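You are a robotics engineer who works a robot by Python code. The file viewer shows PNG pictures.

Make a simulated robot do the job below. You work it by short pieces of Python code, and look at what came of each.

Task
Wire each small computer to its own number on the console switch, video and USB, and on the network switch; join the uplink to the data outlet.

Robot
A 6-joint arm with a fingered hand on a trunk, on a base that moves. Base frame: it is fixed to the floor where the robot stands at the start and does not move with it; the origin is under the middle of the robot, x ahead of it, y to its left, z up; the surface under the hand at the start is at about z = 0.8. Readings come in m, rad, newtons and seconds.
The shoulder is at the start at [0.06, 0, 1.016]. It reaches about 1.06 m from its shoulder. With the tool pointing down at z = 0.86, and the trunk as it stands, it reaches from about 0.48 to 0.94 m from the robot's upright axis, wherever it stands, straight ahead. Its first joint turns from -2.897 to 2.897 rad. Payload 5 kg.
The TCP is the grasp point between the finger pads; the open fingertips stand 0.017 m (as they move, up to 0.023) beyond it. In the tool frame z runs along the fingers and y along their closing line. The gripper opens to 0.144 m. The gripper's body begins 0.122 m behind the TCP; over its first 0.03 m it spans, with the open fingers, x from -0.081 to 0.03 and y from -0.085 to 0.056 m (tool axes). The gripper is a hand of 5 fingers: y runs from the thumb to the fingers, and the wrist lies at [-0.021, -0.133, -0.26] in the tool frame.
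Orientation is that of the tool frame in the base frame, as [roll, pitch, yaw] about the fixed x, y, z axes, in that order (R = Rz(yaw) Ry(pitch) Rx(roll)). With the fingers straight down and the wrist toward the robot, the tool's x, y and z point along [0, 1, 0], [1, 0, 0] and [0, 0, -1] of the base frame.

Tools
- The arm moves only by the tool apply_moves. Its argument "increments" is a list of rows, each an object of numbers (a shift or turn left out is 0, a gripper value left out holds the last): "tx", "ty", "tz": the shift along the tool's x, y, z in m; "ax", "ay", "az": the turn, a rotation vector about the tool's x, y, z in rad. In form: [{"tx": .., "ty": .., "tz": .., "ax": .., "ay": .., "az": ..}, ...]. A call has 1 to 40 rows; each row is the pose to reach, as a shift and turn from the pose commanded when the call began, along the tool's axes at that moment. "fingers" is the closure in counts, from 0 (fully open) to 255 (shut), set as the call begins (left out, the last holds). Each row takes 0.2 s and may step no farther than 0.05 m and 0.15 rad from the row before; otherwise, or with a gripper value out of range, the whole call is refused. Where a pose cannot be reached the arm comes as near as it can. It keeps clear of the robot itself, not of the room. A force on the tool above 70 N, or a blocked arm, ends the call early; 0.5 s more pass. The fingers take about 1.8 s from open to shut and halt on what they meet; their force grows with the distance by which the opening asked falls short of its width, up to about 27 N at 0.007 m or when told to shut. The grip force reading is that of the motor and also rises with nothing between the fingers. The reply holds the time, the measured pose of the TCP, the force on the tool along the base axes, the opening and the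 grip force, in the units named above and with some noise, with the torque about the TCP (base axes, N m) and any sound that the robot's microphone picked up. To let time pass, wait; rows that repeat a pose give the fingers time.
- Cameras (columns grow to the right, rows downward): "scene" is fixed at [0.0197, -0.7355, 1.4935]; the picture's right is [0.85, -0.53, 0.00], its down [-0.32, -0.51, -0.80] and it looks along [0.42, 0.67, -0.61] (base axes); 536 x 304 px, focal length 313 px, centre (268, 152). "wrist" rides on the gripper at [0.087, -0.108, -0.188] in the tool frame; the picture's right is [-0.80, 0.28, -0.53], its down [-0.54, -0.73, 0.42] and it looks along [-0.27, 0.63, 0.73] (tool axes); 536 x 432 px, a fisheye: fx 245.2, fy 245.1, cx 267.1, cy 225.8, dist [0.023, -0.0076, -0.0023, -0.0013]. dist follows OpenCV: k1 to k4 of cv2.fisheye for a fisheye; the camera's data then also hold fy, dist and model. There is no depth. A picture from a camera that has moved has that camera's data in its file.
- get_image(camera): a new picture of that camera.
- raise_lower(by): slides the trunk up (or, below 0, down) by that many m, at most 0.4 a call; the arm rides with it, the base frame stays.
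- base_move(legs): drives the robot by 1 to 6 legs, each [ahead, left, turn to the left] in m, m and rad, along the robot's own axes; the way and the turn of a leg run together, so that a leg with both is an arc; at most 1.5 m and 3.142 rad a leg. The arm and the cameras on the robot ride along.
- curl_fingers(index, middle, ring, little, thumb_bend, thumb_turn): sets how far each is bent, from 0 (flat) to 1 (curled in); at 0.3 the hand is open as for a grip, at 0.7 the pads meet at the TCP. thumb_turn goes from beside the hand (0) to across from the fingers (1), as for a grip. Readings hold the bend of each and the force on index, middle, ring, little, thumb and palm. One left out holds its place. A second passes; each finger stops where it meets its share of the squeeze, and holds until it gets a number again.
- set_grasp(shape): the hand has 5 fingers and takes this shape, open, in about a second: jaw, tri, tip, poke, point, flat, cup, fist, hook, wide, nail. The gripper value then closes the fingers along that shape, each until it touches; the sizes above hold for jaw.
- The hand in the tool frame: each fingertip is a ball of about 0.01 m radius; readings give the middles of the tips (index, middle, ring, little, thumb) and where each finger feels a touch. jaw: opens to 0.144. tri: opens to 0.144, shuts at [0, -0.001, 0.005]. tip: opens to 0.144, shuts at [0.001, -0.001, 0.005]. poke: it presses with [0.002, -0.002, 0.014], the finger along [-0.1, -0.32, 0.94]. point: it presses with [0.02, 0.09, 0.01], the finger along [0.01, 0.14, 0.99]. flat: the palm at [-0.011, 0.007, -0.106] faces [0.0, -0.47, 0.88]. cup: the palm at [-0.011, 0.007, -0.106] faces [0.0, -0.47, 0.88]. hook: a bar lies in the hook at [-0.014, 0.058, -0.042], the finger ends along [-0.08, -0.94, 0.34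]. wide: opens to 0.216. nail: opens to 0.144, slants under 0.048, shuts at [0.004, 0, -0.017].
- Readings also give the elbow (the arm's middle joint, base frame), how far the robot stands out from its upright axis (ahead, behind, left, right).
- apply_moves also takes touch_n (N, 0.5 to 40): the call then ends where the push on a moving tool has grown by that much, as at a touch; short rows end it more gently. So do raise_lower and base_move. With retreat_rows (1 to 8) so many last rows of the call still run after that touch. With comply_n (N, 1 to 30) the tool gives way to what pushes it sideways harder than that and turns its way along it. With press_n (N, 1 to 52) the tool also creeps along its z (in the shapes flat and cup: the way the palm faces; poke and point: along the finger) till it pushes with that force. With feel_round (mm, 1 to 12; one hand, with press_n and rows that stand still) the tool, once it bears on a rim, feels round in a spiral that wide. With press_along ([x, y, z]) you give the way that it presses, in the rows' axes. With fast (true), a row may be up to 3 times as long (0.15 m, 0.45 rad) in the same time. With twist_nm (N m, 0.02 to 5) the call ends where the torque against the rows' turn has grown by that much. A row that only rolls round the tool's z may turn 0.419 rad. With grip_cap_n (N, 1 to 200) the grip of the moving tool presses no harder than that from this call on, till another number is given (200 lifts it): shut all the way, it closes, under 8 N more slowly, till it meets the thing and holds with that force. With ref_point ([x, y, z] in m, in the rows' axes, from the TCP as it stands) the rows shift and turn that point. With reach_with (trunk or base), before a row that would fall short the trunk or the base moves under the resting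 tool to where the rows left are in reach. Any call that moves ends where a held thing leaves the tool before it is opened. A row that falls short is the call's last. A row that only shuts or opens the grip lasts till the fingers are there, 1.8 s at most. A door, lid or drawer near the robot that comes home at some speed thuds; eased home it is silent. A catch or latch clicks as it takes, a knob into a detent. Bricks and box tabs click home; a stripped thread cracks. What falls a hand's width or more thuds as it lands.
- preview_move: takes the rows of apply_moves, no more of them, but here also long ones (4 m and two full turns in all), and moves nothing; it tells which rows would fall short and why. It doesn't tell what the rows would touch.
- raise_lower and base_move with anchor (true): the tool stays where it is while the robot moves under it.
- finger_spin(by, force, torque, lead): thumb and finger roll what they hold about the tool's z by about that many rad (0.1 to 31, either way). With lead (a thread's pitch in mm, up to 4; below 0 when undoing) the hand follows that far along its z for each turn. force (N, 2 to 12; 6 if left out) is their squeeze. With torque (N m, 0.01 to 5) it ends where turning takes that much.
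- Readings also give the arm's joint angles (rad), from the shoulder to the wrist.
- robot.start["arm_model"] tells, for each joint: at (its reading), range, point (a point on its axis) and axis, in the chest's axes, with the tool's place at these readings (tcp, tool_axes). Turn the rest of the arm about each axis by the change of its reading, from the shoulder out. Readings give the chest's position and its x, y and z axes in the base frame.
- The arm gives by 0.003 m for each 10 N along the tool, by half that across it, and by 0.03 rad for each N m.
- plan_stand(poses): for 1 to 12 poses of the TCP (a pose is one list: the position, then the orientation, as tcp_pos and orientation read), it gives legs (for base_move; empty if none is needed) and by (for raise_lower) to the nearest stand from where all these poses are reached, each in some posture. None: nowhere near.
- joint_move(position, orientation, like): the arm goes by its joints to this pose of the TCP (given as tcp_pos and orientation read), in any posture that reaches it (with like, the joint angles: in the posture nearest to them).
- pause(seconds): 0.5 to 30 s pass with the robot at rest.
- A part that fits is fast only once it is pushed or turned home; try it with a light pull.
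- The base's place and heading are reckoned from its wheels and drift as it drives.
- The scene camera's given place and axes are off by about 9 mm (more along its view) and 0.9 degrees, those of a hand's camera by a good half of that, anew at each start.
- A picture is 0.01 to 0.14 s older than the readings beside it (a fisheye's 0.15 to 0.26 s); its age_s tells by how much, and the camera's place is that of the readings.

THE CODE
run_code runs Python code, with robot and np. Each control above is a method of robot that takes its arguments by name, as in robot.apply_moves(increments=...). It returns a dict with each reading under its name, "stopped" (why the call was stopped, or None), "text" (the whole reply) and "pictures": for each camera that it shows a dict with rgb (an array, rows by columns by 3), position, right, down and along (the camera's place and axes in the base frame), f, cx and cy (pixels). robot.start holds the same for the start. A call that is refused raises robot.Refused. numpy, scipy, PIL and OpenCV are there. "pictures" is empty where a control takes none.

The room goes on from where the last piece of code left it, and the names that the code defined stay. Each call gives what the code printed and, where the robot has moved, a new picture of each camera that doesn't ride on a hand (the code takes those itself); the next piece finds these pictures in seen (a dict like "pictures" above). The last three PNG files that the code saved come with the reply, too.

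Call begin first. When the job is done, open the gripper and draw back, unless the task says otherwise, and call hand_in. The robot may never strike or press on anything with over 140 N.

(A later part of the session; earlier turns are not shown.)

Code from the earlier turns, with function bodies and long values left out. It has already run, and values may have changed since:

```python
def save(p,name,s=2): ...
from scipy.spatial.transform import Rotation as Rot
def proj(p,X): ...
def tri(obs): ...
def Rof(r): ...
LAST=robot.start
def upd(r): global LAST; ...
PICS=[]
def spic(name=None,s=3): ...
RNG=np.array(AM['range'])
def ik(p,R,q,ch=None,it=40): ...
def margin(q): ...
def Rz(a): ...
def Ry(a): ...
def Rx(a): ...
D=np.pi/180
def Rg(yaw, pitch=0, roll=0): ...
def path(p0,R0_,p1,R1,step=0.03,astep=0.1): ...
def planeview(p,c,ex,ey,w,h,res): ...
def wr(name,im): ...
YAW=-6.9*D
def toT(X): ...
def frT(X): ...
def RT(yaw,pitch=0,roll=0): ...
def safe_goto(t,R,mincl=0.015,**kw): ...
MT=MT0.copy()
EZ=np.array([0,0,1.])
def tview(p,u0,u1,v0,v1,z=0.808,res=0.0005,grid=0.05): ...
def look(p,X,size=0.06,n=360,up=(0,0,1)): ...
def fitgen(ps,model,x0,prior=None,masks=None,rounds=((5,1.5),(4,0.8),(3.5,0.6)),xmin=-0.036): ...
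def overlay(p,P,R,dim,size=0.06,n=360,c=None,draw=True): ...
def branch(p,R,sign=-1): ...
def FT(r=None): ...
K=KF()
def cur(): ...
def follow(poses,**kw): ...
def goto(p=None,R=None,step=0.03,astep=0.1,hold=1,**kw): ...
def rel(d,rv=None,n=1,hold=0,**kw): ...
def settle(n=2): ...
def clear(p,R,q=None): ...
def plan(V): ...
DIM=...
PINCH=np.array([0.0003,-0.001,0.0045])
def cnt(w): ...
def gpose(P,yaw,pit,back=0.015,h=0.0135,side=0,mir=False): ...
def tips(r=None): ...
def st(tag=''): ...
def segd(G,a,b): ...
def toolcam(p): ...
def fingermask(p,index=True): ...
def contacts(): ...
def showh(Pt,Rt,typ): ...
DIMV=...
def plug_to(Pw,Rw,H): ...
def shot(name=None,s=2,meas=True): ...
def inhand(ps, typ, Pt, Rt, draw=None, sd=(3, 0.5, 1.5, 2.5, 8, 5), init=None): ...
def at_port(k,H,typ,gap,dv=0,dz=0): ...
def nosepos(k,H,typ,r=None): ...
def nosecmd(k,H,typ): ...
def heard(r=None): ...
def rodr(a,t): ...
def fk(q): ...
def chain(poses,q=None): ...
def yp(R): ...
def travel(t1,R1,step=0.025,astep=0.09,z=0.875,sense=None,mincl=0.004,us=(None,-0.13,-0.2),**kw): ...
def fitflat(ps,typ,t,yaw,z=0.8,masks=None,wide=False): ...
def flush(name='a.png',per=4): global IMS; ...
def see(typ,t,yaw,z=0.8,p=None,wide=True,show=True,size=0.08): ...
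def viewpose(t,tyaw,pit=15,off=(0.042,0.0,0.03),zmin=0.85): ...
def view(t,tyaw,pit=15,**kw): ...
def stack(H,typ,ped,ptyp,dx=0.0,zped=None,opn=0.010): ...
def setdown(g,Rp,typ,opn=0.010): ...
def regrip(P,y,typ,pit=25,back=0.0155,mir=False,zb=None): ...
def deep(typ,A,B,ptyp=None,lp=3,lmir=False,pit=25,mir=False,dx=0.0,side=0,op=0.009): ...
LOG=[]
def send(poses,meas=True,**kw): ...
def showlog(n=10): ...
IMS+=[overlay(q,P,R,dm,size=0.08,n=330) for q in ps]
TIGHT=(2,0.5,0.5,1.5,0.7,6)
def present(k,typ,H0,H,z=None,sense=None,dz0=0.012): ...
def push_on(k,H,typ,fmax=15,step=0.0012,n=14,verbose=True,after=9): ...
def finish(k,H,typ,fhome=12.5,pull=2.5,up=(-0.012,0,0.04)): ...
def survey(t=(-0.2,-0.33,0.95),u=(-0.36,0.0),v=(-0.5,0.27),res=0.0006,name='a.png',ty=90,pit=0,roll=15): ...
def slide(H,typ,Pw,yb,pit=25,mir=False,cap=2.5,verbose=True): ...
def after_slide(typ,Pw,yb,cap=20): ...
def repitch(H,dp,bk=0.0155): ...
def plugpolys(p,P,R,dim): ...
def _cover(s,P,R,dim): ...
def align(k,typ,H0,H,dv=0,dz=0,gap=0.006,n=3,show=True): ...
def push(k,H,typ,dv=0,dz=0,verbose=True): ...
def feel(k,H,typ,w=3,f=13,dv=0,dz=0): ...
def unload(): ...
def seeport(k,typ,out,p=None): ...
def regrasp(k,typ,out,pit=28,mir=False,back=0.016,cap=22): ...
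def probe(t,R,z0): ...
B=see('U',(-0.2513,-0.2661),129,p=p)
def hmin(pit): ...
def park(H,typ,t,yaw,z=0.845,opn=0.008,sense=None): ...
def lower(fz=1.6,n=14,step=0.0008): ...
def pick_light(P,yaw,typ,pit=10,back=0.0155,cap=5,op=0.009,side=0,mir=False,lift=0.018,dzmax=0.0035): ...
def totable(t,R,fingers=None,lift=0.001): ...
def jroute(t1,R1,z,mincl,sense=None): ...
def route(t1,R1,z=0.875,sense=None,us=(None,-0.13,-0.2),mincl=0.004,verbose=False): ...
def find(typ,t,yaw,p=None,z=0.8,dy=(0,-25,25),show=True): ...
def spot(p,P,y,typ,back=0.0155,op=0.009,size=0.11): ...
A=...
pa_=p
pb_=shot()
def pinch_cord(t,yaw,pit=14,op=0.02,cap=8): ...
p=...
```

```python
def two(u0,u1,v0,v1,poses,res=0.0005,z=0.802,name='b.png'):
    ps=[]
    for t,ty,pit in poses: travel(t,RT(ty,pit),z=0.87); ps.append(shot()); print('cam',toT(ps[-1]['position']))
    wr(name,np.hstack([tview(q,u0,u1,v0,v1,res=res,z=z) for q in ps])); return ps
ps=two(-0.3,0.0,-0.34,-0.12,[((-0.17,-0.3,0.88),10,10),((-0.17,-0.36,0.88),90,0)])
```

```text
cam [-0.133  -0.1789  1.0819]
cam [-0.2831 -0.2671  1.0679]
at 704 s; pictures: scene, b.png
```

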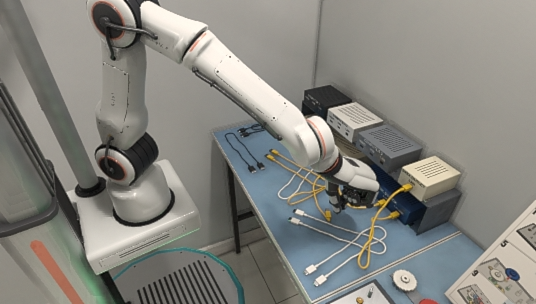

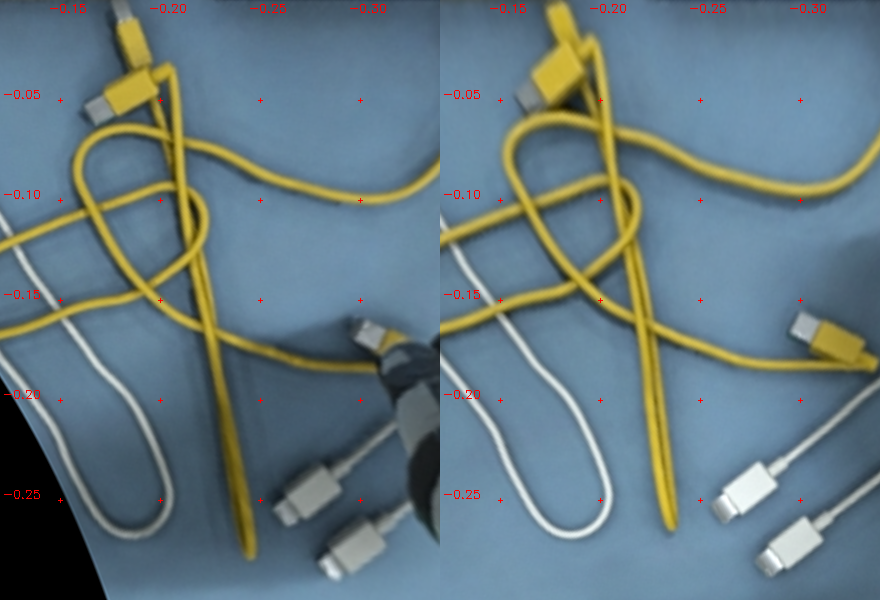

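```python
def fit6(ps,typ,t,z,yaw,pitch=0,roll=0,show=True,sd=None):
    dm=np.array(DIMV[typ]); Ri=Rz(YAW+yaw*D)@Ry(pitch*D)@Rx(roll*D); c=frT((t[0],t[1],z))
    def model(x):
        R=Ri@Rot.from_rotvec(x[3:]*0.04).as_matrix(); return c+x[:3]/1e3+R@[0.008,0,0],R,dm
    x,c_,s_=fitgen(ps,model,np.zeros(6),prior=lambda x:np.r_[x[:3]/8,x[3:]/10],masks=[fingermask(q) for q in ps],rounds=((7,2.5),(6,1.6),(5,1.1),(4,0.8),(3.5,0.6))); P,R,_=model(x)
    print('fit6',toT(P),'yaw,pitch,roll',np.round(Rot.from_matrix(Rz(-YAW)@R).as_euler('ZYX')/D,1),np.round(c_,2))
    if show: IMS.extend(overlay(q,P,R,dm,size=0.08,n=330) for q in ps)
    return P,R
def tri2(ps,pts,z=0.802):
    return toT(tri([(q,*proj(q,frT((*t,z)))) for q,t in zip(ps,pts)])[0])
nose=tri2(ps,[(-0.054,-0.168),(-0.048,-0.165)]); kink=tri2(ps,[(-0.034,-0.206),(-0.02,-0.195)]); print(nose,kink)
travel((-0.075,-0.235,0.87),RT(55,8)); ps3=ps+[shot()]
P,R=fit6(ps3,'L',(-0.05,-0.181),0.817,117,20); flush()
def grasp6(P,R,pit,back=0.0155,mir=False,up=0.0):
    Rt=R@(Rg(np.pi,-pit*D) if mir else Rg(0,pit*D)); return P+R@[-back,0,up]-Rt@PINCH,Rt
for mir in (False,True):
    for pit in (-50,-40,-25,0,25,40):
        g,Rt=grasp6(P,R,pit,mir=mir); q=branch(g,Rt,1); print(mir,pit,clear(g,Rt),None if q is None else (np.round(q,2),round(margin(q),2)))
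```

```text
[-0.0566 -0.1685  0.8116] [-0.0434 -0.2026  0.8265]
fit6 [-0.0538 -0.176   0.8075] yaw,pitch,roll [116.5  15.2  -6.6] [0.42 0.63 0.34]
False -50 {'table': np.float64(-0.028), 'dev': np.float64(0.015), 'wall': np.float64(0.258), 'back': np.float64(0.148)} (array([ 0.05,  0.5 ,  0.  ,  2.34, -2.98,  1.21,  1.45]), np.float64(-0.12))
False -40 {'table': np.float64(0.001), 'dev': np.float64(0.014), 'wall': np.float64(0.283), 'back': np.float64(0.147)} (array([ 0.12,  0.4 ,  0.  ,  2.34, -2.99,  0.92,  1.64]), np.float64(-0.12))
False -25 {'table': np.float64(0.001), 'dev': np.float64(0.012), 'wall': np.float64(0.31), 'back': np.float64(0.145)} (array([0.24, 0.31, 0.  , 2.28, 3.11, 0.52, 2.08]), np.float64(-0.25))
False 0 {'table': np.float64(0.001), 'dev': np.float64(-0.007), 'wall': np.float64(0.364), 'back': np.float64(0.126)} (array([ 0.44,  0.34,  0.  ,  2.07,  1.46,  0.41, -2.41]), np.float64(0.5))
False 25 {'table': np.float64(0.001), 'dev': np.float64(-0.027), 'wall': np.float64(0.423), 'back': np.float64(0.106)} (array([ 0.58,  0.54,  0.  ,  1.76,  0.83,  0.94, -1.93]), np.float64(0.8))
False 40 {'table': np.float64(0.001), 'dev': np.float64(-0.037), 'wall': np.float64(0.432), 'back': np.float64(0.096)} (array([ 0.64,  0.71,  0.  ,  1.55,  0.68,  1.26, -1.85]), np.float64(1.02))
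True -50 {'table': np.float64(-0.029), 'dev': np.float64(-0.002), 'wall': np.float64(0.117), 'back': np.float64(0.131)} (array([-0.15,  0.94,  0.  ,  1.46, -1.57,  1.87, -3.  ]), np.float64(0.0))
True -40 {'table': np.float64(-0.011), 'dev': np.float64(-0.007), 'wall': np.float64(0.136), 'back': np.float64(0.125)} (array([-0.12,  0.86,  0.  ,  1.49, -1.44,  1.78, -3.13]), np.float64(-0.12))
True -25 {'table': np.float64(-0.0), 'dev': np.float64(-0.001), 'wall': np.float64(0.176), 'back': np.float64(0.104)} (array([-0.05,  0.78,  0.  ,  1.47, -1.24,  1.7 ,  2.9 ]), np.float64(0.1))
True 0 {'table': np.float64(-0.0), 'dev': np.float64(-0.003), 'wall': np.float64(0.265), 'back': np.float64(0.061)} (array([ 0.09,  0.77,  0.  ,  1.32, -0.99,  1.78,  2.36]), np.float64(0.64))
True 25 {'table': np.float64(0.0), 'dev': np.float64(-0.028), 'wall': np.float64(0.366), 'back': np.float64(0.018)} (array([ 0.24,  0.94,  0.  ,  0.99, -0.94,  2.17,  1.73]), np.float64(0.69))
True 40 {'table': np.float64(0.0), 'dev': np.float64(-0.046), 'wall': np.float64(0.425), 'back': np.float64(-0.014)} (array([ 0.31,  1.15,  0.  ,  0.63, -1.23,  2.71,  1.13]), np.float64(0.15))
at 711 s; pictures: scene, a.png
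```

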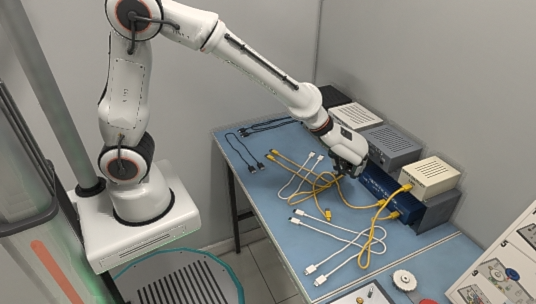

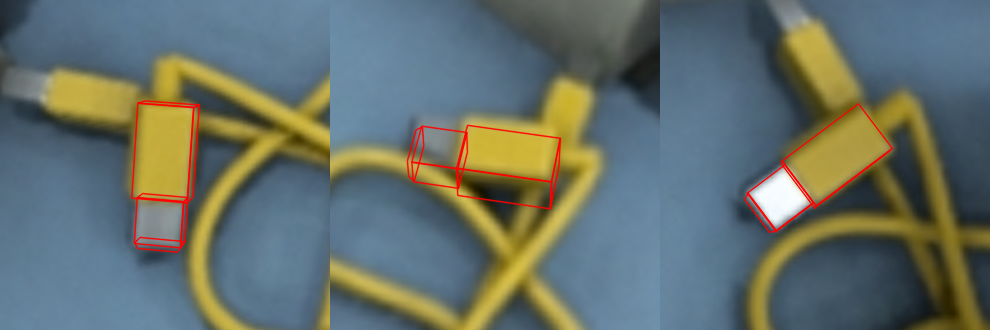

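```python
try:
    pinch_cord((-0.235,-0.2335,0.820),8,pit=5,op=0.022); rel((-0.01,0,0.05),n=8,hold=1); st(); p=shot(); IMS.append(look(p,frT((-0.13,-0.22,0.82)),0.3,330)); s=spic(); IMS.append(s['rgb'][120:240,260:380])
    rel((0,0,0.06),n=8,hold=1); st(); p=shot(); IMS.append(look(p,frT((-0.13,-0.22,0.82)),0.3,330))
finally: flush()
```

```text
cord T [-0.2356 -0.2336  0.8241] F [ 0.2  0.2 -0.1] w 0.0001 ff [0.1, 0.1] tips [[1.8, 6.0, 6.2], [0.9, -10.1, 3.1]] touch None 
 T [-0.2447 -0.235   0.8757] F [0.7 0.1 0.1] w 0.0001 ff [0.0, 0.0] tips [[1.8, 6.0, 6.2], [0.9, -10.1, 3.1]] touch None 
 T [-0.246  -0.2342  0.9346] F [-0.4  0.1  0.7] w 0.0001 ff [0.0, 0.0] tips [[1.8, 6.0, 6.2], [0.9, -10.1, 3.1]] touch None
at 727 s; pictures: scene, a.png
```

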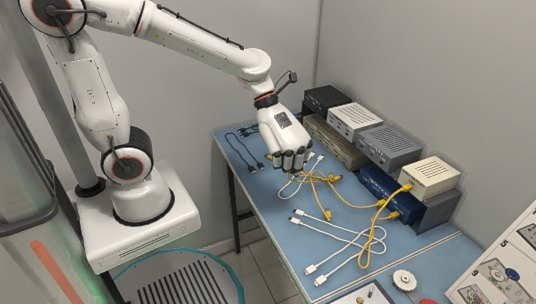

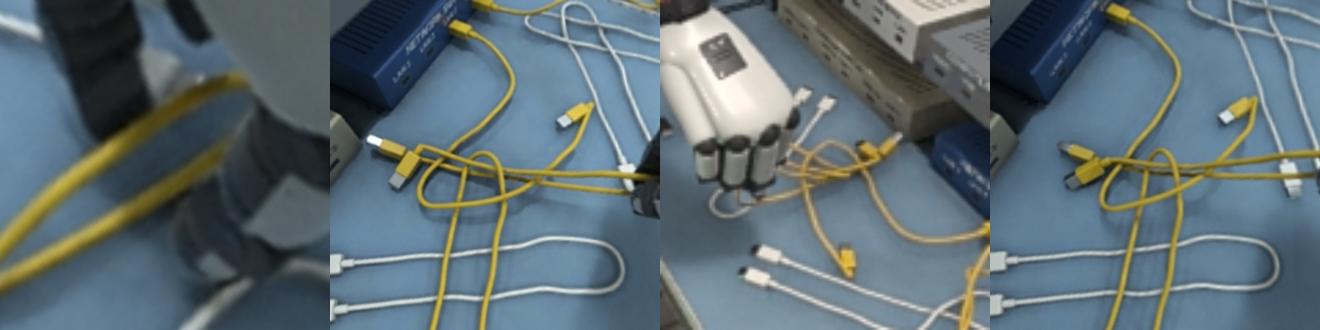

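```python
def sview(c,size=0.35,n=330):
    s=spic(); X=frT(c); d=X-s['position']; d/=np.linalg.norm(d); r=np.cross(d,EZ); r/=np.linalg.norm(r); IMS.append(planeview(s,X,r,np.cross(d,r),size,size,size/n*0.9999))
try:
    for t in [(-0.19,-0.22,1.0),(-0.15,-0.21,1.06)]:
        safe_goto(t,RT(8,5),step=0.012); st(); p=shot(); IMS.append(look(p,frT((-0.11,-0.21,0.83)),0.3,330)); sview((-0.13,-0.22,0.88))
finally: flush()
```

```text
T [-0.1881 -0.2197  0.9997] F [-0.4 -0.1 -0.3] w 0.0001 ff [0.0, 0.0] tips [[1.8, 6.0, 6.2], [0.9, -10.1, 3.1]] touch None 
 T [-0.1489 -0.21    1.0592] F [ 0.3  0.5 -0.4] w 0.0001 ff [0.0, 0.0] tips [[1.8, 6.0, 6.2], [0.9, -10.1, 3.1]] touch None
at 733 s; pictures: scene, a.png
```

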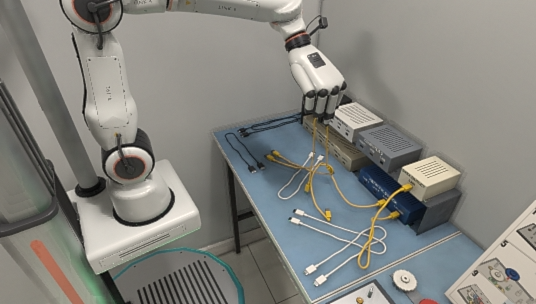

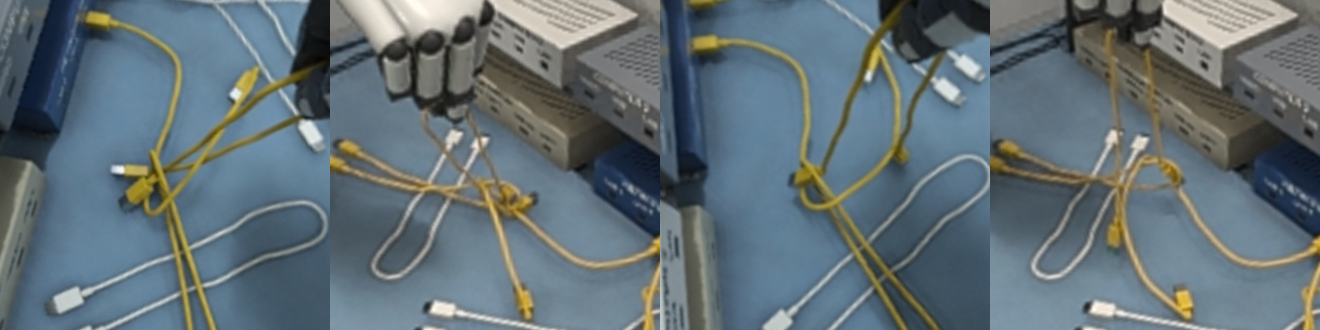

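```python
IMS.append(look(p,frT((-0.085,-0.205,0.83)),0.12,330)); sview((-0.1,-0.21,0.84),0.15)
safe_goto((-0.12,-0.2,1.10),RT(8,5),step=0.008); st(); p=shot(); IMS.append(look(p,frT((-0.1,-0.205,0.86)),0.2,330)); sview((-0.1,-0.21,0.87),0.25); flush()
```

```text
T [-0.1187 -0.1996  1.0983] F [ 0.5  0.7 -1.1] w 0.0001 ff [0.0, 0.0] tips [[1.8, 6.0, 6.2], [0.9, -10.1, 3.1]] touch None
at 737 s; pictures: scene, a.png
```

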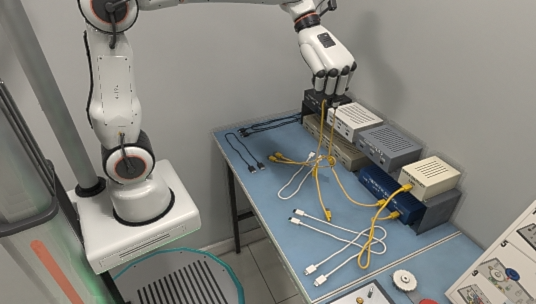

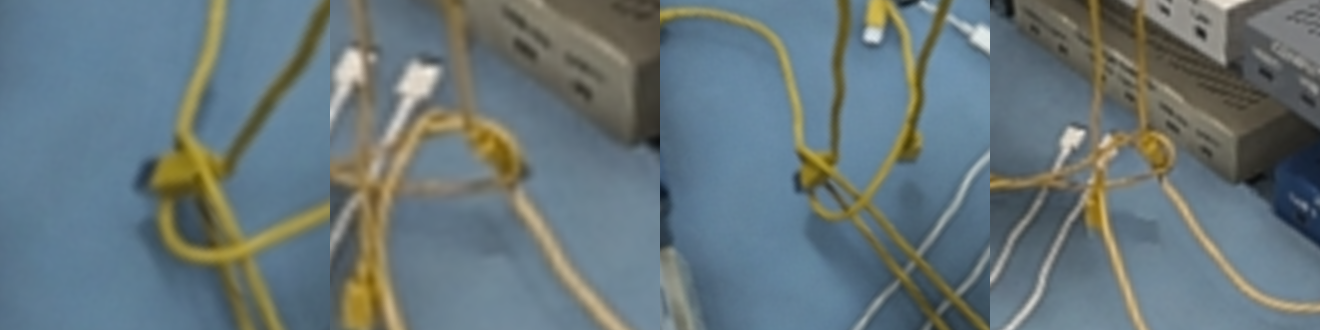

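```python
p0,R0_=cur(); ds=[(0,0,0.025),(0,0,-0.02),(0,0,0.025),(0,0,-0.02),(0,0,0.025),(-0.04,0,0.0),(-0.07,0,0.02),(-0.07,0,0.02)]
send([(p0+Rz(YAW)@np.array(d),R0_) for d in ds]); st(); p=shot(); IMS.append(look(p,frT((-0.15,-0.205,0.86)),0.25,330)); sview((-0.15,-0.21,0.87),0.3); flush()
```

```text
T [-0.1898 -0.2014  1.1205] F [ 0.1 -1.4 -0.3] w 0.0001 ff [0.0, 0.1] tips [[1.8, 6.0, 6.2], [0.9, -10.1, 3.1]] touch None
at 741 s; pictures: scene, a.png
```

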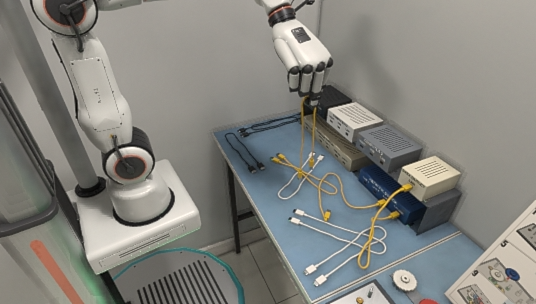

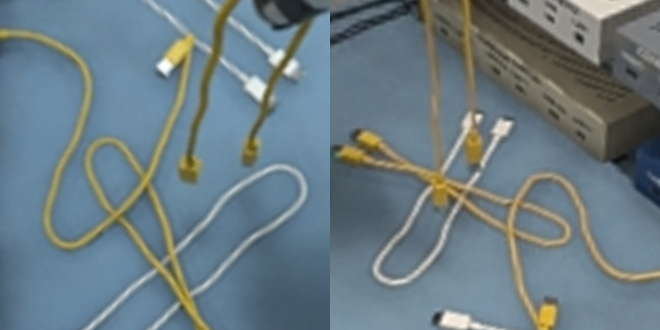

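```python
try:
    R=RT(60,5); safe_goto((-0.298,-0.11,1.11),R,step=0.01,astep=0.05); upd(robot.pause(seconds=2)); p=shot(); s=spic(); sview((-0.29,-0.11,0.87),0.25); IMS.append(look(p,frT((-0.29,-0.11,0.87)),0.2,330))
    wr('b.png',tview(PICS[-1],-0.36,0.0,-0.4,0.15,res=0.0007,z=0.805))
finally: flush()
```

```text
off [ 0.0277 -0.0275  0.0033] 0.25490066092952235 65]
robot x, y, heading: [0.0016, -0.0021, -0.0]
stands out: [0.481, 0.319, 0.319, 0.319]
chest position: [0.0004, 0.001, 1.0159]
chest axes: [[1.0, 0.0, 0.0], [0.0, 1.0, -0.0003], [0.0, 0.0003, 1.0]]
at 748 s; pictures: scene, b.png, a.png
```

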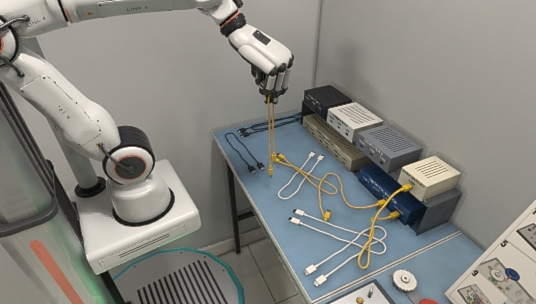

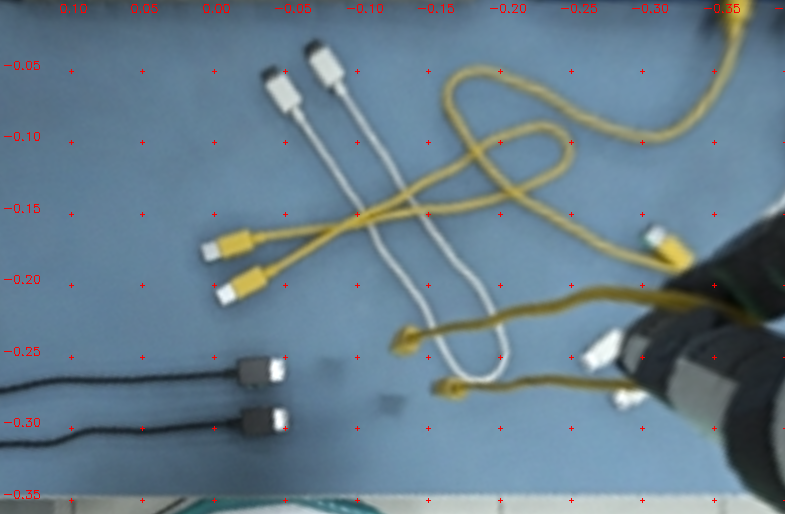

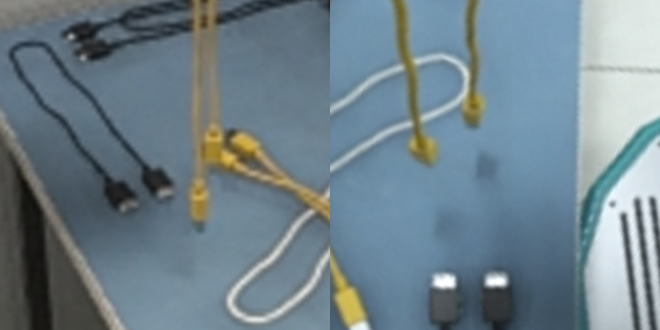

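```python
print(LAST['joint angles'],LAST['tcp_pos'],yp(Rof(LAST)),K.p,yp(K.R)); print(robot.preview_move(increments=[{}])['text']); showlog(2)
```

```text
[0.093, -0.56, 0.0, 2.14, -0.805, 1.274, 0.604] [0.4317, -0.0991, 1.1133] (np.float64(45.453323086295214), np.float64(5.156700366241388)) [ 0.4307 -0.0995  1.1132] (np.float64(45.40821596313934), np.float64(5.041050270111729))
every row is in reach
fingertips at the last pose, as now bent (base frame): [[0.437, -0.103, 1.108], [0.414, -0.109, 1.196], [0.393, -0.122, 1.203], [0.379, -0.13, 1.209], [0.425, -0.091, 1.109]]
738.9 [-189.8 -199.8 1119.3] [-0.  -1.6  1.2] [-0.  -0.7  0.7] [ 0.1 -1.4 -0.3] 0.0 0.1 1.0158 {} []
744.9 [-298. -110. 1110.] [ 30.9 -23.8   3.3] [ 30.9 -23.8   3.3] [-0.6  0.3 -0.4] 0.0 0.0 1.0159 {} []
at 748 s; pictures: scene
```

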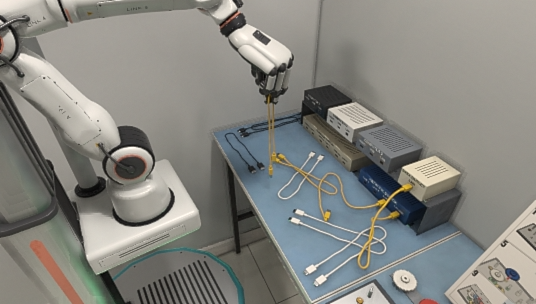

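```python
RNG[1,0]=-0.52
try:
    goto(frT((-0.277,-0.112,1.075)),RT(47,5),step=0.006); upd(robot.pause(seconds=1.5)); sview((-0.28,-0.11,0.84),0.2)
    c=np.array([-0.277,-0.112]); dr=np.array([np.cos(-28*D),np.sin(-28*D)]); poses=[]
    for a_ in np.linspace(4,78,26):
        rr=0.262-0.04*min(1,a_/35); poses.append((frT((*(c+dr*rr*np.sin(a_*D)),0.805+rr*np.cos(a_*D))),RT(47+10*a_/78,5)))
    print(chain(poses[::3]+poses[-1:])[1:],toT(poses[-1][0]))
    follow(poses[:13]); sview((-0.25,-0.13,0.84),0.25); follow(poses[13:]); st(); p=shot(); wr('b.png',tview(PICS[-1],-0.36,0.0,-0.4,0.15,res=0.0007,z=0.805))
finally: flush()
```

```text
off [ 0.0055 -0.0202  0.036 ] 0.02835586980016432 ot x, y, heading: [0.0016, -0.0021, -0.0]
stands out: [0.481, 0.319, 0.319, 0.319]
chest position: [0.0003, 0.001, 1.0159]
chest axes: [[1.0, 0.0, 0.0001], [0.0, 1.0, -0.0003], [-0.0001, 0.0003, 1.0]]
(np.float64(-0.04630870826784894), np.float64(0.045278779519711376), np.float64(1.5499599082932507e-06), {'table': 0.037, 'dev': 0.028, 'wall': 0.23, 'back': 0.161}) [-0.0853 -0.2139  0.8512]
Traceback (most recent call last):
  File "code27", line 24, in follow
    r=send(poses[i:i+38],**kw)
  File "code48", line 5, in send
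    k0=K.p.copy(); r=_send2(poses,meas,**kw)
                     ~~~~~~^^^^^^^^^^^^^^^^^
  File "code28", line 7, in send
    return _send(poses,meas,**kw)
  File "code27", line 13, in send
    p0,R0_=cur(); r=upd(robot.apply_moves(increments=rows_of(poses,p0,R0_),**kw)); p1,R1=poses[-1]
                        ~~~~~~~~~~~~~~~~~^^^^^^^^^^^^^^^^^^^^^^^^^^^^^^^^^^^^^^^
Refused: row 1 steps farther than a row can; nothing moved
at 750 s; pictures: scene, a.png
```

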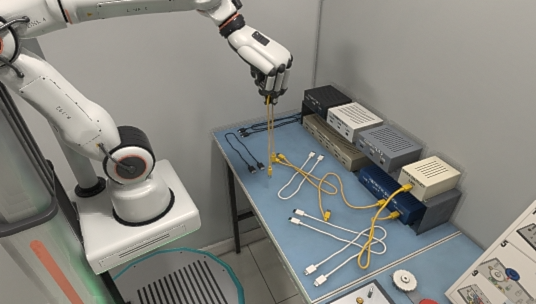

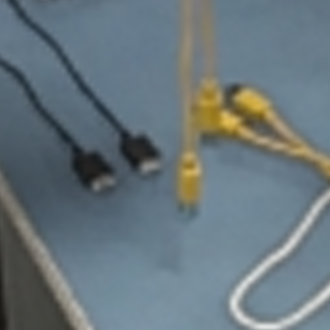

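```python
try:
    print(LAST['joint angles']); t0=toT(K.p); print(chain([(K.p,RT(40,-12)),(frT((-0.277,-0.112,1.075)),RT(40,-12))]))
    goto(K.p,RT(40,-12),astep=0.05); r=goto(frT((-0.277,-0.112,1.075)),RT(40,-12),step=0.006); upd(robot.pause(seconds=1.5)); sview((-0.28,-0.11,0.84),0.2); print(LAST['joint angles'])
    assert np.linalg.norm(toT(K.p)-[-0.277,-0.112,1.075])<0.005
    poses=[]
    for a_ in np.linspace(2,78,27):
        rr=0.268-0.046*min(1,a_/35); poses.append((frT((*(c+dr*rr*np.sin(a_*D)),0.805+rr*np.cos(a_*D))),RT(40+17*a_/78,-12+17*a_/78)))
    print(chain(poses[::3]+poses[-1:])[1:],toT(poses[-1][0]))
    follow(poses[:13]); sview((-0.25,-0.13,0.84),0.25); follow(poses[13:]); st(); p=shot(); wr('b.png',tview(PICS[-1],-0.36,0.0,-0.4,0.15,res=0.0007,z=0.805))
finally: flush()
```

```text
[0.077, -0.564, 0.0, 2.152, -0.824, 1.272, 0.625]
(array([-0.1625, -0.3568,  0.    ,  2.0891, -1.1688,  1.6216,  0.7389]), np.float64(-0.019511972016126755), np.float64(0.05912733977788365), np.float64(1.323503510655722e-06), {'table': 0.261, 'dev': 0.267, 'wall': 0.18, 'back': 0.33})
[-0.157, -0.354, 0.0, 2.084, -1.162, 1.621, 0.73]
(np.float64(0.1747031644554911), np.float64(0.05946352872474048), np.float64(1.6650375878898786e-07), {'table': 0.037, 'dev': 0.028, 'wall': 0.185, 'back': 0.161}) [-0.0853 -0.2139  0.8512]
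 T [-0.0851 -0.2143  0.8519] F [-0.1 -0.8  0. ] w 0.0001 ff [0.1, 0.0] tips [[2.0, 5.1, 5.4], [-1.0, -9.7, 3.5]] touch None
at 764 s; pictures: scene, b.png, a.png
```

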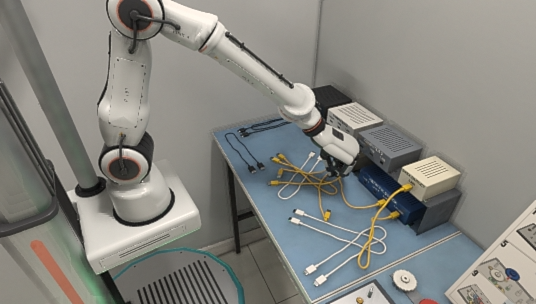

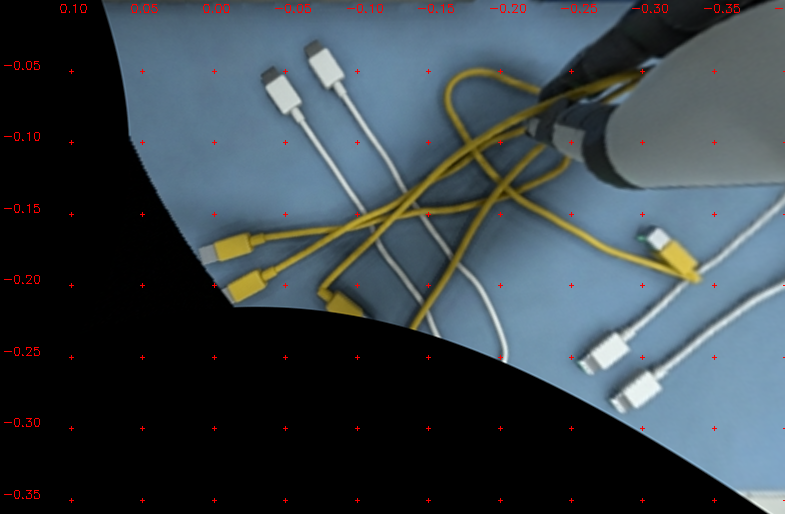

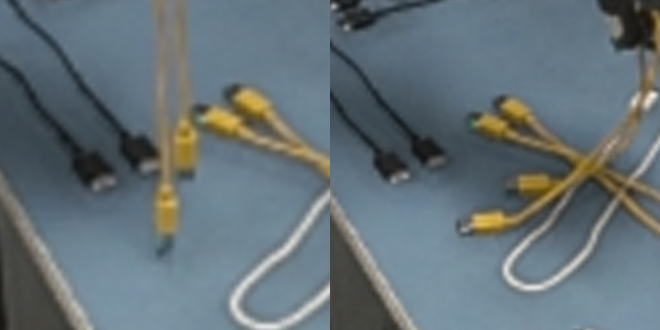

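```python
try:
    rel((0.004,0,-0.018),n=4); rel((0,0,0),hold=4,fingers=cnt(0.06)); rel((-0.015,0.012,0.0),n=3); rel((0,0,0.05),n=5,hold=1); sview((-0.15,-0.18,0.82),0.35)
    travel((-0.22,-0.27,0.9),RT(130,10),fingers=cnt(0.02)); p=shot(); wr('b.png',tview(PICS[-1],-0.35,0.0,-0.3,0.1,res=0.0005,z=0.805))
finally: flush()
```

```text
at 776 s; pictures: scene, b.png, a.png
```

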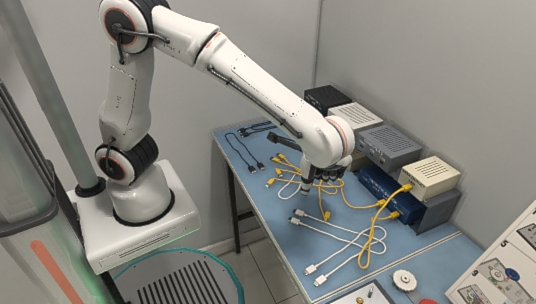

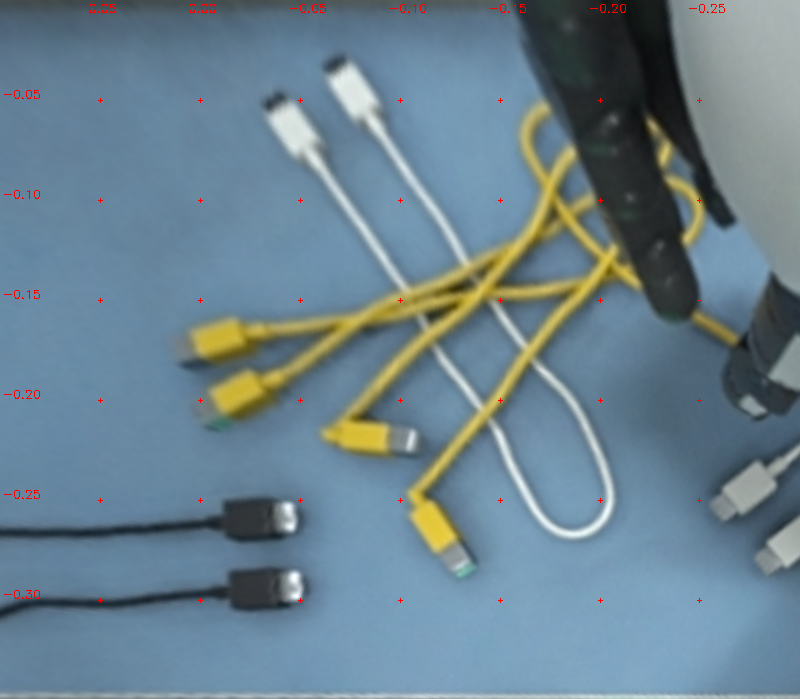

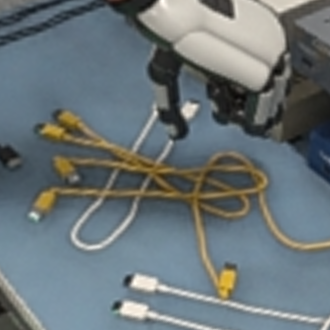

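```python
for k in 'LUV':
    for Dd in (DIM,DIMV):
        d=Dd[k]; Dd[k+'s']=[d[0],d[2],d[1],d[3],d[5],d[4]]
try:
    ps=[p,view((-0.25,-0.11),170),]
    print(LAST['joint angles'])
    for t,y in [((-0.272,-0.123),212),((-0.218,-0.094),265)]:
        for typ in ('L','Ls'):
            P,R,dm,yy,c_=fitflat(ps,typ,t,y,0.8,[fingermask(q) for q in ps],True); print(typ,toT(P),yy,c_)
            IMS.append(overlay(ps[-1],P,R,dm,size=0.06,n=330))
finally: flush()
```

```text
[0.471, 0.457, 0.0, 1.768, 0.136, 1.595, -2.398]
L [-0.2751 -0.1272  0.8056] 214.38910702933285 [0.24 0.2 ]
Ls [-0.2757 -0.1267  0.807 ] 212.46460166057216 [0.33 0.23]
L [-0.2213 -0.0954  0.8056] 265.4501262986858 [0.3  0.32]
Ls [-0.2208 -0.0958  0.807 ] 267.1423089806729 [0.37 0.4 ]
at 780 s; pictures: scene, a.png
```

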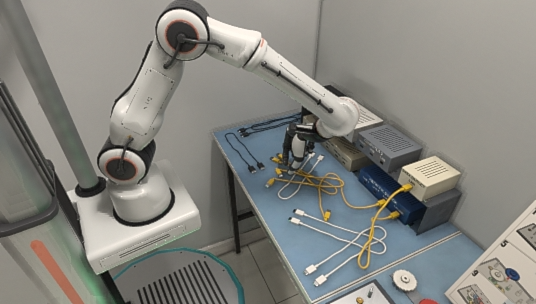

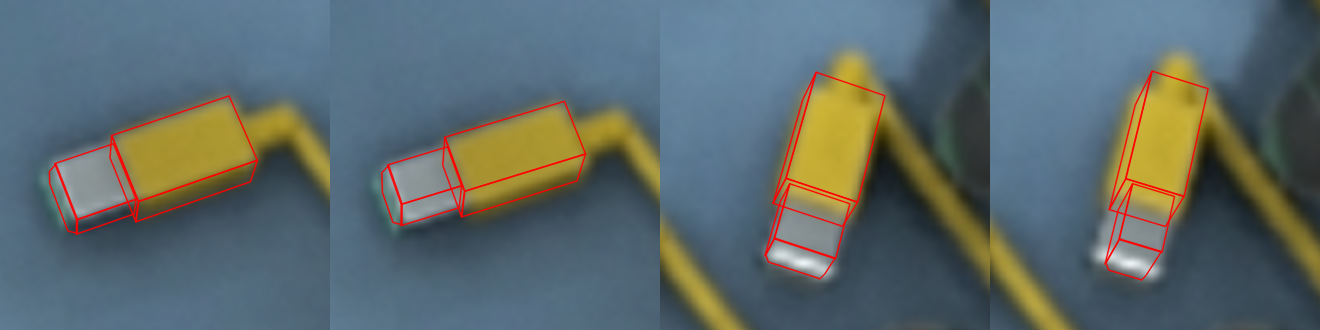

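```python
def slide(H,typ,Pw,yb,pit=25,mir=False,cap=2.5,verbose=False,fmax=12):
    Rb=Rz(YAW+yb*D); g,Rp=plug_to(Pw,Rb,H); goto(g+[0,0,0.001],Rp,step=0.002,hold=1); rel((0,0,0),hold=1,fingers=255,grip_cap_n=cap)
    c=K.p+K.R@PINCH; h=max(Pw[2]+0.0003,0.8+hmin(-pit if mir else pit)+0.001); z0=c[2]; y0,a0=yp(K.R); a1=-pit if mir else pit; rec=[]
    def go(z,a_):
        R=RT(y0,a_); p0,R0_=cur(); ps=path(p0,R0_,np.r_[c[:2],z]-R@PINCH,R,0.002,0.05); send(ps+[ps[-1]]*2,meas=False); rec.append((z,(np.array(LAST['tcp_pos'])+R@PINCH)[2],FT()[2]))
        if LAST['stopped'] or contacts() is None: st(); raise RuntimeError('slide failed')
    n=int(np.ceil((z0-h+0.0025)/0.0018)); over=7*np.sign(a1-a0)
    for i,z in enumerate(np.linspace(z0,h-0.0025,n+1)[1:]):
        go(z,a0+(a1+over-a0)*max(0,(i)/(n-1)))
        if FT()[2]>fmax: break
    z=rec[-1][0]; go(z,a1)
    for i in range(3):
        if FT()[2]>fmax-2 or z+FT()[2]/2200<h+0.0003: break
        z-=0.001; go(z,a1)
    print('slide h %.4f'%h,[(round(a_*1e3-800,1),round(b_*1e3-800,1),round(float(f),1)) for a_,b_,f in np.array(rec).tolist()])
def after_slide(typ,Pw,yb,cap=20):
    rel((0,0,0),hold=1,fingers=255,grip_cap_n=7); zs=[];fs=[]
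    for i in range(14):
        rel((0,0,0.0012 if FT()[2]>3.5 else 0.0005),hold=2,meas=False); zs.append(LAST['tcp_pos'][2]); fs.append(FT()[2])
        if FT()[2]<0.8: break
    p=shot(); P,y=see(typ,toT(Pw)[:2],yb,z=Pw[2]-DIM[typ][2]/2,p=p,wide=False,size=0.06)
    H0=(K.R.T@(P-K.p),K.R.T@Rz(YAW+y*D)); showh(*H0,typ)
    rel((0,0,0.012),n=3); rel((0,0,0),hold=4,fingers=255,grip_cap_n=cap); print('firm',LAST['finger forces'][0],LAST['finger forces'][4])
    if contacts() is None: raise RuntimeError('lost')
    shot(); H=inhand([PICS[-1]],typ,*H0,IMS,sd=TIGHT); showh(*H,typ); return H0,H
def deep(typ,A,B,ptyp,pit=25,mir=False,lp=10,dx=0.0,**kw):
    H=pick_light(*A,typ,pit=lp,mir=mir,**kw); Pw,yb,g,Rp=stack(H,typ,B,ptyp,dx); slide(H,typ,Pw,yb,pit,mir); return after_slide(typ,Pw,yb)
try:
    A=find('L',(-0.2751,-0.1272),214,ps[-1],show=False); spot(ps[-1],*A,'L'); g,Rp=gpose(*A,10); print(branch(g,Rp,1))
    B=(frT((-0.2788,-0.2887,0.804)),129.0)
    H0,H=deep('L',A,B,'U')
    H=present('N2','L',H0,H,z=0.92,sense=-1); save(PICS[-1],'b.png',1)
finally: flush()
```

```text
find L [-0.2752 -0.1274  0.8056] yaw 214.5 [0.19]
[ 0.3312  0.4653  0.      1.8327 -0.2085  1.7354 -2.9943]
NO ROUTE [-0.2621 -0.1172  0.8451] (np.float64(-145.53462557449737), np.float64(9.999999999999998))
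Traceback (most recent call last):
  File "code92", line 32, in <module>
    H0,H=deep('L',A,B,'U')
         ~~~~^^^^^^^^^^^^^
  File "code92", line 28, in deep
    H=pick_light(*A,typ,pit=lp,mir=mir,**kw); Pw,yb,g,Rp=stack(H,typ,B,ptyp,dx); slide(H,typ,Pw,yb,pit,mir); return after_slide(typ,Pw,yb)
  File "code70", line 9, in pick_light
    if np.linalg.norm(Rot.from_matrix(Rp@K.R.T).as_rotvec())>0.6 or np.linalg.norm(g-K.p)>0.1: travel(toT(g+[0,0,0.028]),Rp,z=0.86,fingers=fg,grip_cap_n=cap)
                                                                                               ~~~~~~^^^^^^^^^^^^^^^^^^^^^^^^^^^^^^^^^^^^^^^^^^^^^^^^^^^^^^^^
  File "code44", line 41, in travel
    if ps is None: print('NO ROUTE',t1,yp(R1)); raise RuntimeError('no route')
                                                ^^^^^^^^^^^^^^^^^^^^^^^^^^^^^^
RuntimeError: no route
at 780 s; pictures: a.png
```

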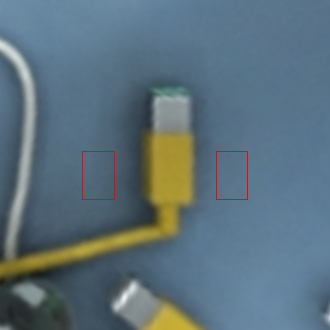

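```python
def choose_pitch(A,mir=False,opts=(10,15,5,20,0,25,-10)):
    for pit in opts:
        g,Rp=gpose(*A,pit,mir=mir); q=branch(g,Rp,np.sign(LAST['joint angles'][5])); q2=None if q is None else ik(g+[0,0,0.045],Rp,q)[0]
        if q is not None and min(margin(q),margin(q2))>0.06 and min(v for k,v in clear(g+[0,0,0.01],Rp,q).items())>0.005: return pit
    raise RuntimeError('no pitch')
try:
    lp=choose_pitch(A); print(lp)
    H0,H=deep('L',A,B,'U',lp=lp)
    H=present('N2','L',H0,H,z=0.92,sense=-1); save(PICS[-1],'b.png',1)
finally: flush()
```

```text
20
picked dz 1.0 zt 0.8185 f 4.6 w 0.0075 ff 3.0 2.9 [[-0.1, 7.3, 7.4], [0.6, -6.7, 7.8]]
slide h 0.8151 [(21.9, 23.2, 1.6), (20.4, 22.4, 5.1), (18.8, 20.9, 7.3), (17.2, 19.1, 5.8), (15.7, 17.1, 5.6), (14.1, 15.3, 5.3), (12.6, 15.3, 5.3), (12.6, 14.1, 4.2)]
see L [-0.2793 -0.2891  0.8136] yaw 137.3 [0.35]
  nose [24.5 -3.  17.3] roll -0.0 yaw 8.4 pitch 25.1 contacts in plug [[-15.0, -5.3, 0.0], [-13.9, 8.2, 0.5]]
firm 9.1 9.2
  nose [24.7 -1.8 17.1] roll -0.8 yaw 4.1 pitch 25.1 contacts in plug [[-14.6, -6.8, -0.2], [-14.0, 7.0, 1.2]]
at N2 T [-0.0584 -0.3102  0.836 ] F [-0.   0.2 -0.6] w 0.0043 ff [10.3, 10.2] tips [[0.2, 13.8, 5.6], [-0.3, -14.8, 4.5]] touch [[-0.0005, 0.0068, 0.0063], None, None, None, [0.0003, -0.0065, 0.0051]] 
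  nose [23.8 -4.1 16.8] roll -0.5 yaw 10.0 pitch 25.3 contacts in plug [[-15.2, -7.2, -0.8], [-14.0, 7.5, 0.9]]
at 831 s; pictures: scene, b.png, a.png
```

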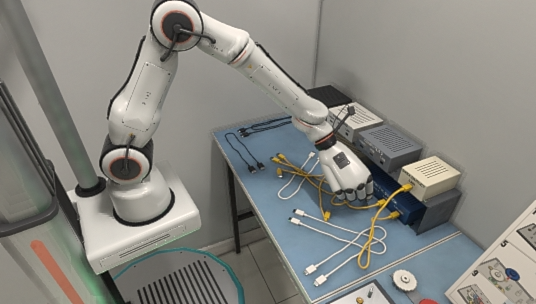

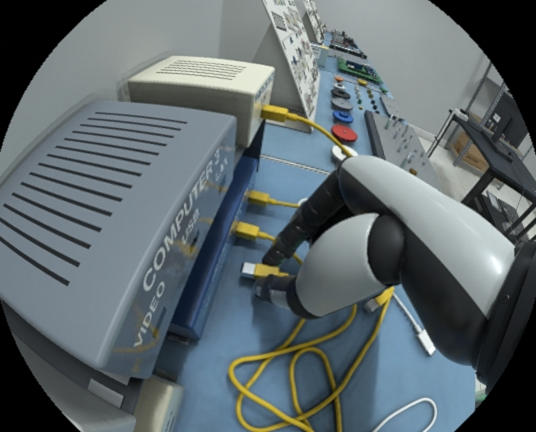

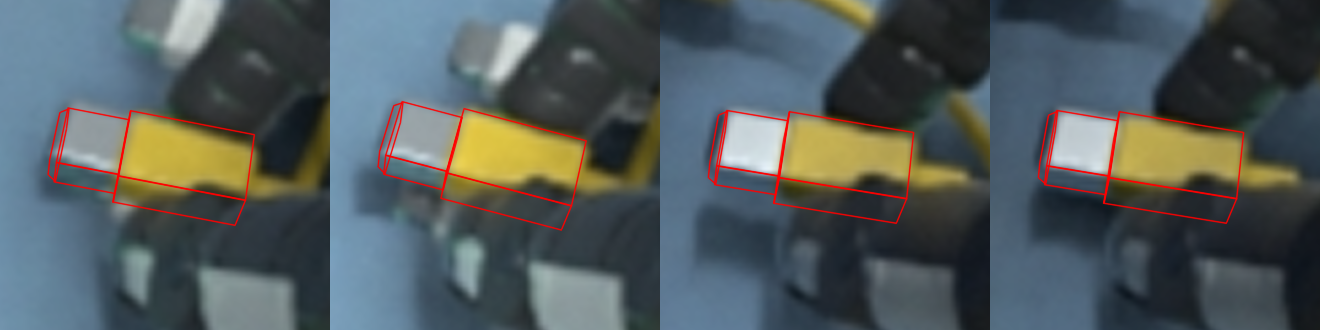

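```python
def firm(target=17):
    for kw in (dict(fingers=255,grip_cap_n=22),dict(fingers=250,grip_cap_n=22),dict(fingers=255,grip_cap_n=200),dict(fingers=255,grip_cap_n=22)):
        if min(LAST['finger forces'][0],LAST['finger forces'][4])>target: break
        rel((0,0,0),hold=4,**kw); print(kw,LAST['finger forces'][0],LAST['finger forces'][4],LAST['width'],LAST['finger_force'],LOG[-1][-1])
firm(); H=align('N2','L',H0,H); flush()
```

```text
{'fingers': 255, 'grip_cap_n': 22} 11.6 11.6 0.006 9.8 []
{'fingers': 250, 'grip_cap_n': 22} 7.9 7.6 0.0057 4.8 []
{'fingers': 255, 'grip_cap_n': 200} 13.6 13.5 0.0057 12.4 []
{'fingers': 255, 'grip_cap_n': 22} 11.4 11.3 0.0043 10.3 []
  nose [23.7 -4.8 16.7] roll -0.7 yaw 11.4 pitch 25.2 contacts in plug [[-15.0, -6.7, 0.3], [-13.4, 6.6, 0.3]]
at 839 s; pictures: scene, a.png
```

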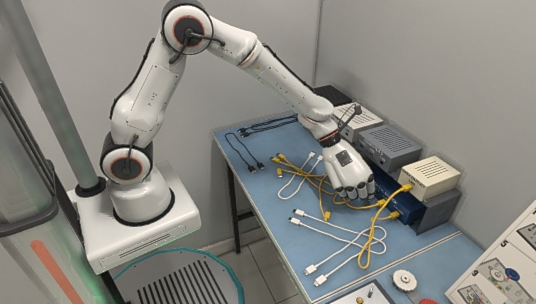

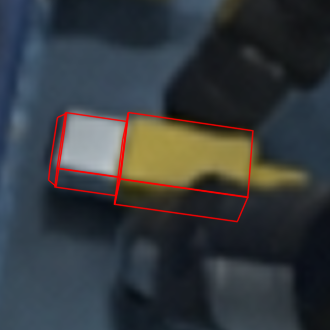

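```python
def push(k,H,typ,dv=0,dz=0,verbose=False,fmax=16):
    g,Rp=at_port(k,H,typ,0.0015,dv,dz); goto(g,Rp,step=0.002,astep=0.03); snap=False; rec=[]; state='stuck'
    for i in range(24):
        f=FT(); lat=np.clip(f[1:]*0.0003,-0.0005,0.0005)*(np.abs(f[1:])>0.7)*(i>0)
        rel((0.0014,*lat),hold=2,meas=False); f=FT(); h=heard(); snap|=bool(h); npz=nosepos(k,H,typ); nc=nosecmd(k,H,typ); rec.append('%.1f:%.1f(%.1f %.1f)'%(nc[0],-f[0],f[1],f[2]))
        if snap: state='snap'; break
        if LAST['stopped'] or f[0]<-fmax or nc[0]>DIM[typ][3]*1e3+8: break
        if f[0]<-6.5 and nc[0]+0.55*f[0]<1.0: state='rim'; break
    print('push',state,' '.join(rec),np.round(npz,1)); return state
def push_on(k,H,typ,fmax=16,step=0.0012,n=14,after=9):
    snap=False; rec=[]
    for i in range(n):
        f=FT(); lat=np.clip(f[1:]*0.0003,-0.0005,0.0005)*(np.abs(f[1:])>0.6)
        rel((step,*lat),hold=2,meas=False); f=FT(); h=heard(); snap|=bool(h); nc=nosecmd(k,H,typ); rec.append('%.1f:%.1f%s'%(nc[0],-f[0],'*' if h else ''))
        if f[0]<-fmax or LAST['stopped'] or (snap and f[0]<-after) or nc[0]>DIM[typ][3]*1e3+9: break
    print('push_on',' '.join(rec),np.round(nosepos(k,H,typ),1)); return snap
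def peek(H,typ): p=shot(); IMS.append(overlay(toolcam(p),*H,DIMV[typ],size=0.06,n=330))
s_=push('N2',H,'L',fmax=11); peek(H,'L'); flush()
```

```text
push rim -0.1:1.1(-0.2 0.6) 1.3:3.7(-0.2 0.2) 2.7:4.2(0.0 0.5) 4.1:6.9(0.4 0.6) [-0.1 -0.6 -0.1]
at 844 s; pictures: scene, a.png
```

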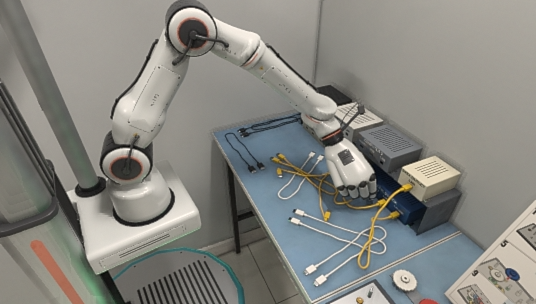

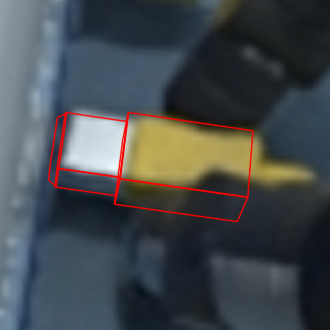

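```python
def poke(k,H,typ,dv,dz):
    g,Rp=at_port(k,H,typ,0.002,dv,dz); goto(g,Rp,step=0.003,astep=0.03,meas=False); fs=[]
    for d in (0.0035,0.0018,0.0017):
        rel((d,0,0),n=2,hold=2,meas=False); fs.append(FT())
        if FT()[0]<-7: break
    nc=nosecmd(k,H,typ)[0]; depth=nc+0.55*fs[-1][0]; print('poke %.1f %.1f'%(dv*1e3,dz*1e3),np.round(fs,1).tolist(),'depth %.1f'%depth); return depth
def search(k,typ,H0,H,offs=((2,0),(-2,0),(4,0),(-4,0),(0,1.3),(0,-1.3))):
    for s,t in offs:
        rel((-nosecmd(k,H,typ)[0]/1e3-0.004,0,0),n=3,hold=1); shot(); H=inhand([PICS[-1]],typ,*H0,sd=TIGHT)
        los=(K.p+K.R@(H[0]-MT)-K.p)@Rz(YAW); los=-los[1:]/np.linalg.norm(los[1:]); o=(los*s+np.array([los[1],-los[0]])*t)/1e3
        if poke(k,H,typ,*o)>1.7: return H,True
    return H,False
H,ok=search('N2','L',H0,H); showh(*H,'L'); peek(H,'L'); flush()
```

```text
poke 0.9 1.8 [[-0.0, -0.5, -0.3], [-2.0, -0.7, 0.3], [-2.2, -1.7, 0.4]] depth 3.8
  nose [24.4 -2.9 17.2] roll -0.3 yaw 6.5 pitch 25.2 contacts in plug [[-15.6, -6.8, -1.1], [-15.6, 7.7, -0.3]]
at 851 s; pictures: scene, a.png
```

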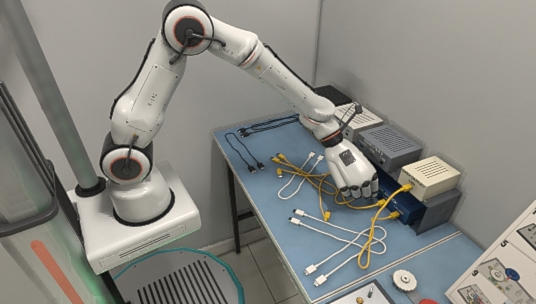

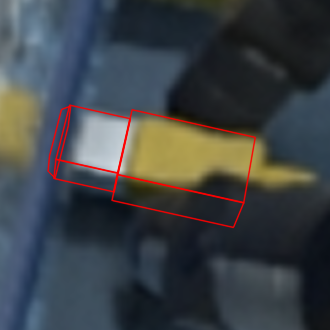

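```python
def home(k,typ,H,mir=False,fmax=15):
    g=min(LAST['finger forces'][0],LAST['finger forces'][4]); sn=push_on(k,H,typ,fmax=min(fmax,max(8,g*1.0)),after=5)
    for i in range(2):
        if sn: break
        out=float(np.clip(DIM[typ][3]-(nosecmd(k,H,typ)[0]+0.6*FT()[0])/1e3,0.002,DIM[typ][3]-0.003)); H=regrasp(k,typ,out,mir=mir,pit=45 if mir else 28); sn=push_on(k,H,typ,fmax=18,after=5)
    if sn:
        f0=-FT()[0]
        for i in range(3):
            rel((0.001,0,0),hold=2,meas=False)
            if -FT()[0]>max(14,f0+3): break
        finish(k,H,typ,fhome=0)
    return sn
try: print(home('N2','L',H))
finally: flush()
```

```text
push_on 6.2:2.9 7.4:4.2 8.6:3.9 9.8:6.4 11.0:7.8 12.2:8.9 13.4:11.7 14.6:7.2 15.8:11.9 17.0:8.9 18.2:9.5* [15.4  0.9 -0.1]
home [16.4 -0.8  1.5] [-13.    0.9  -0.5] []
pull [12.5 -0.4 -0.1] [ 2.6  1.3 -0.6]
True
at 871 s; pictures: scene
```

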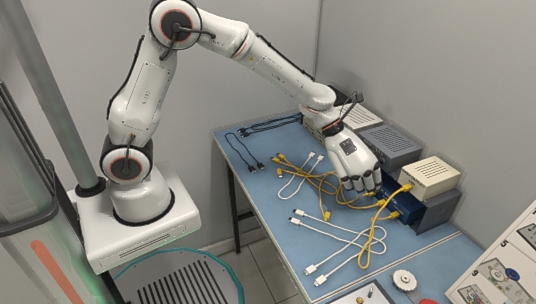

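```python
travel((-0.15,-0.3,0.92),RT(100,5),fingers=cnt(0.02)); p=shot(); wr('b.png',tview(PICS[-1],-0.35,0.0,-0.42,0.1,res=0.0006,z=0.805))
```

```text
at 878 s; pictures: scene, b.png
```

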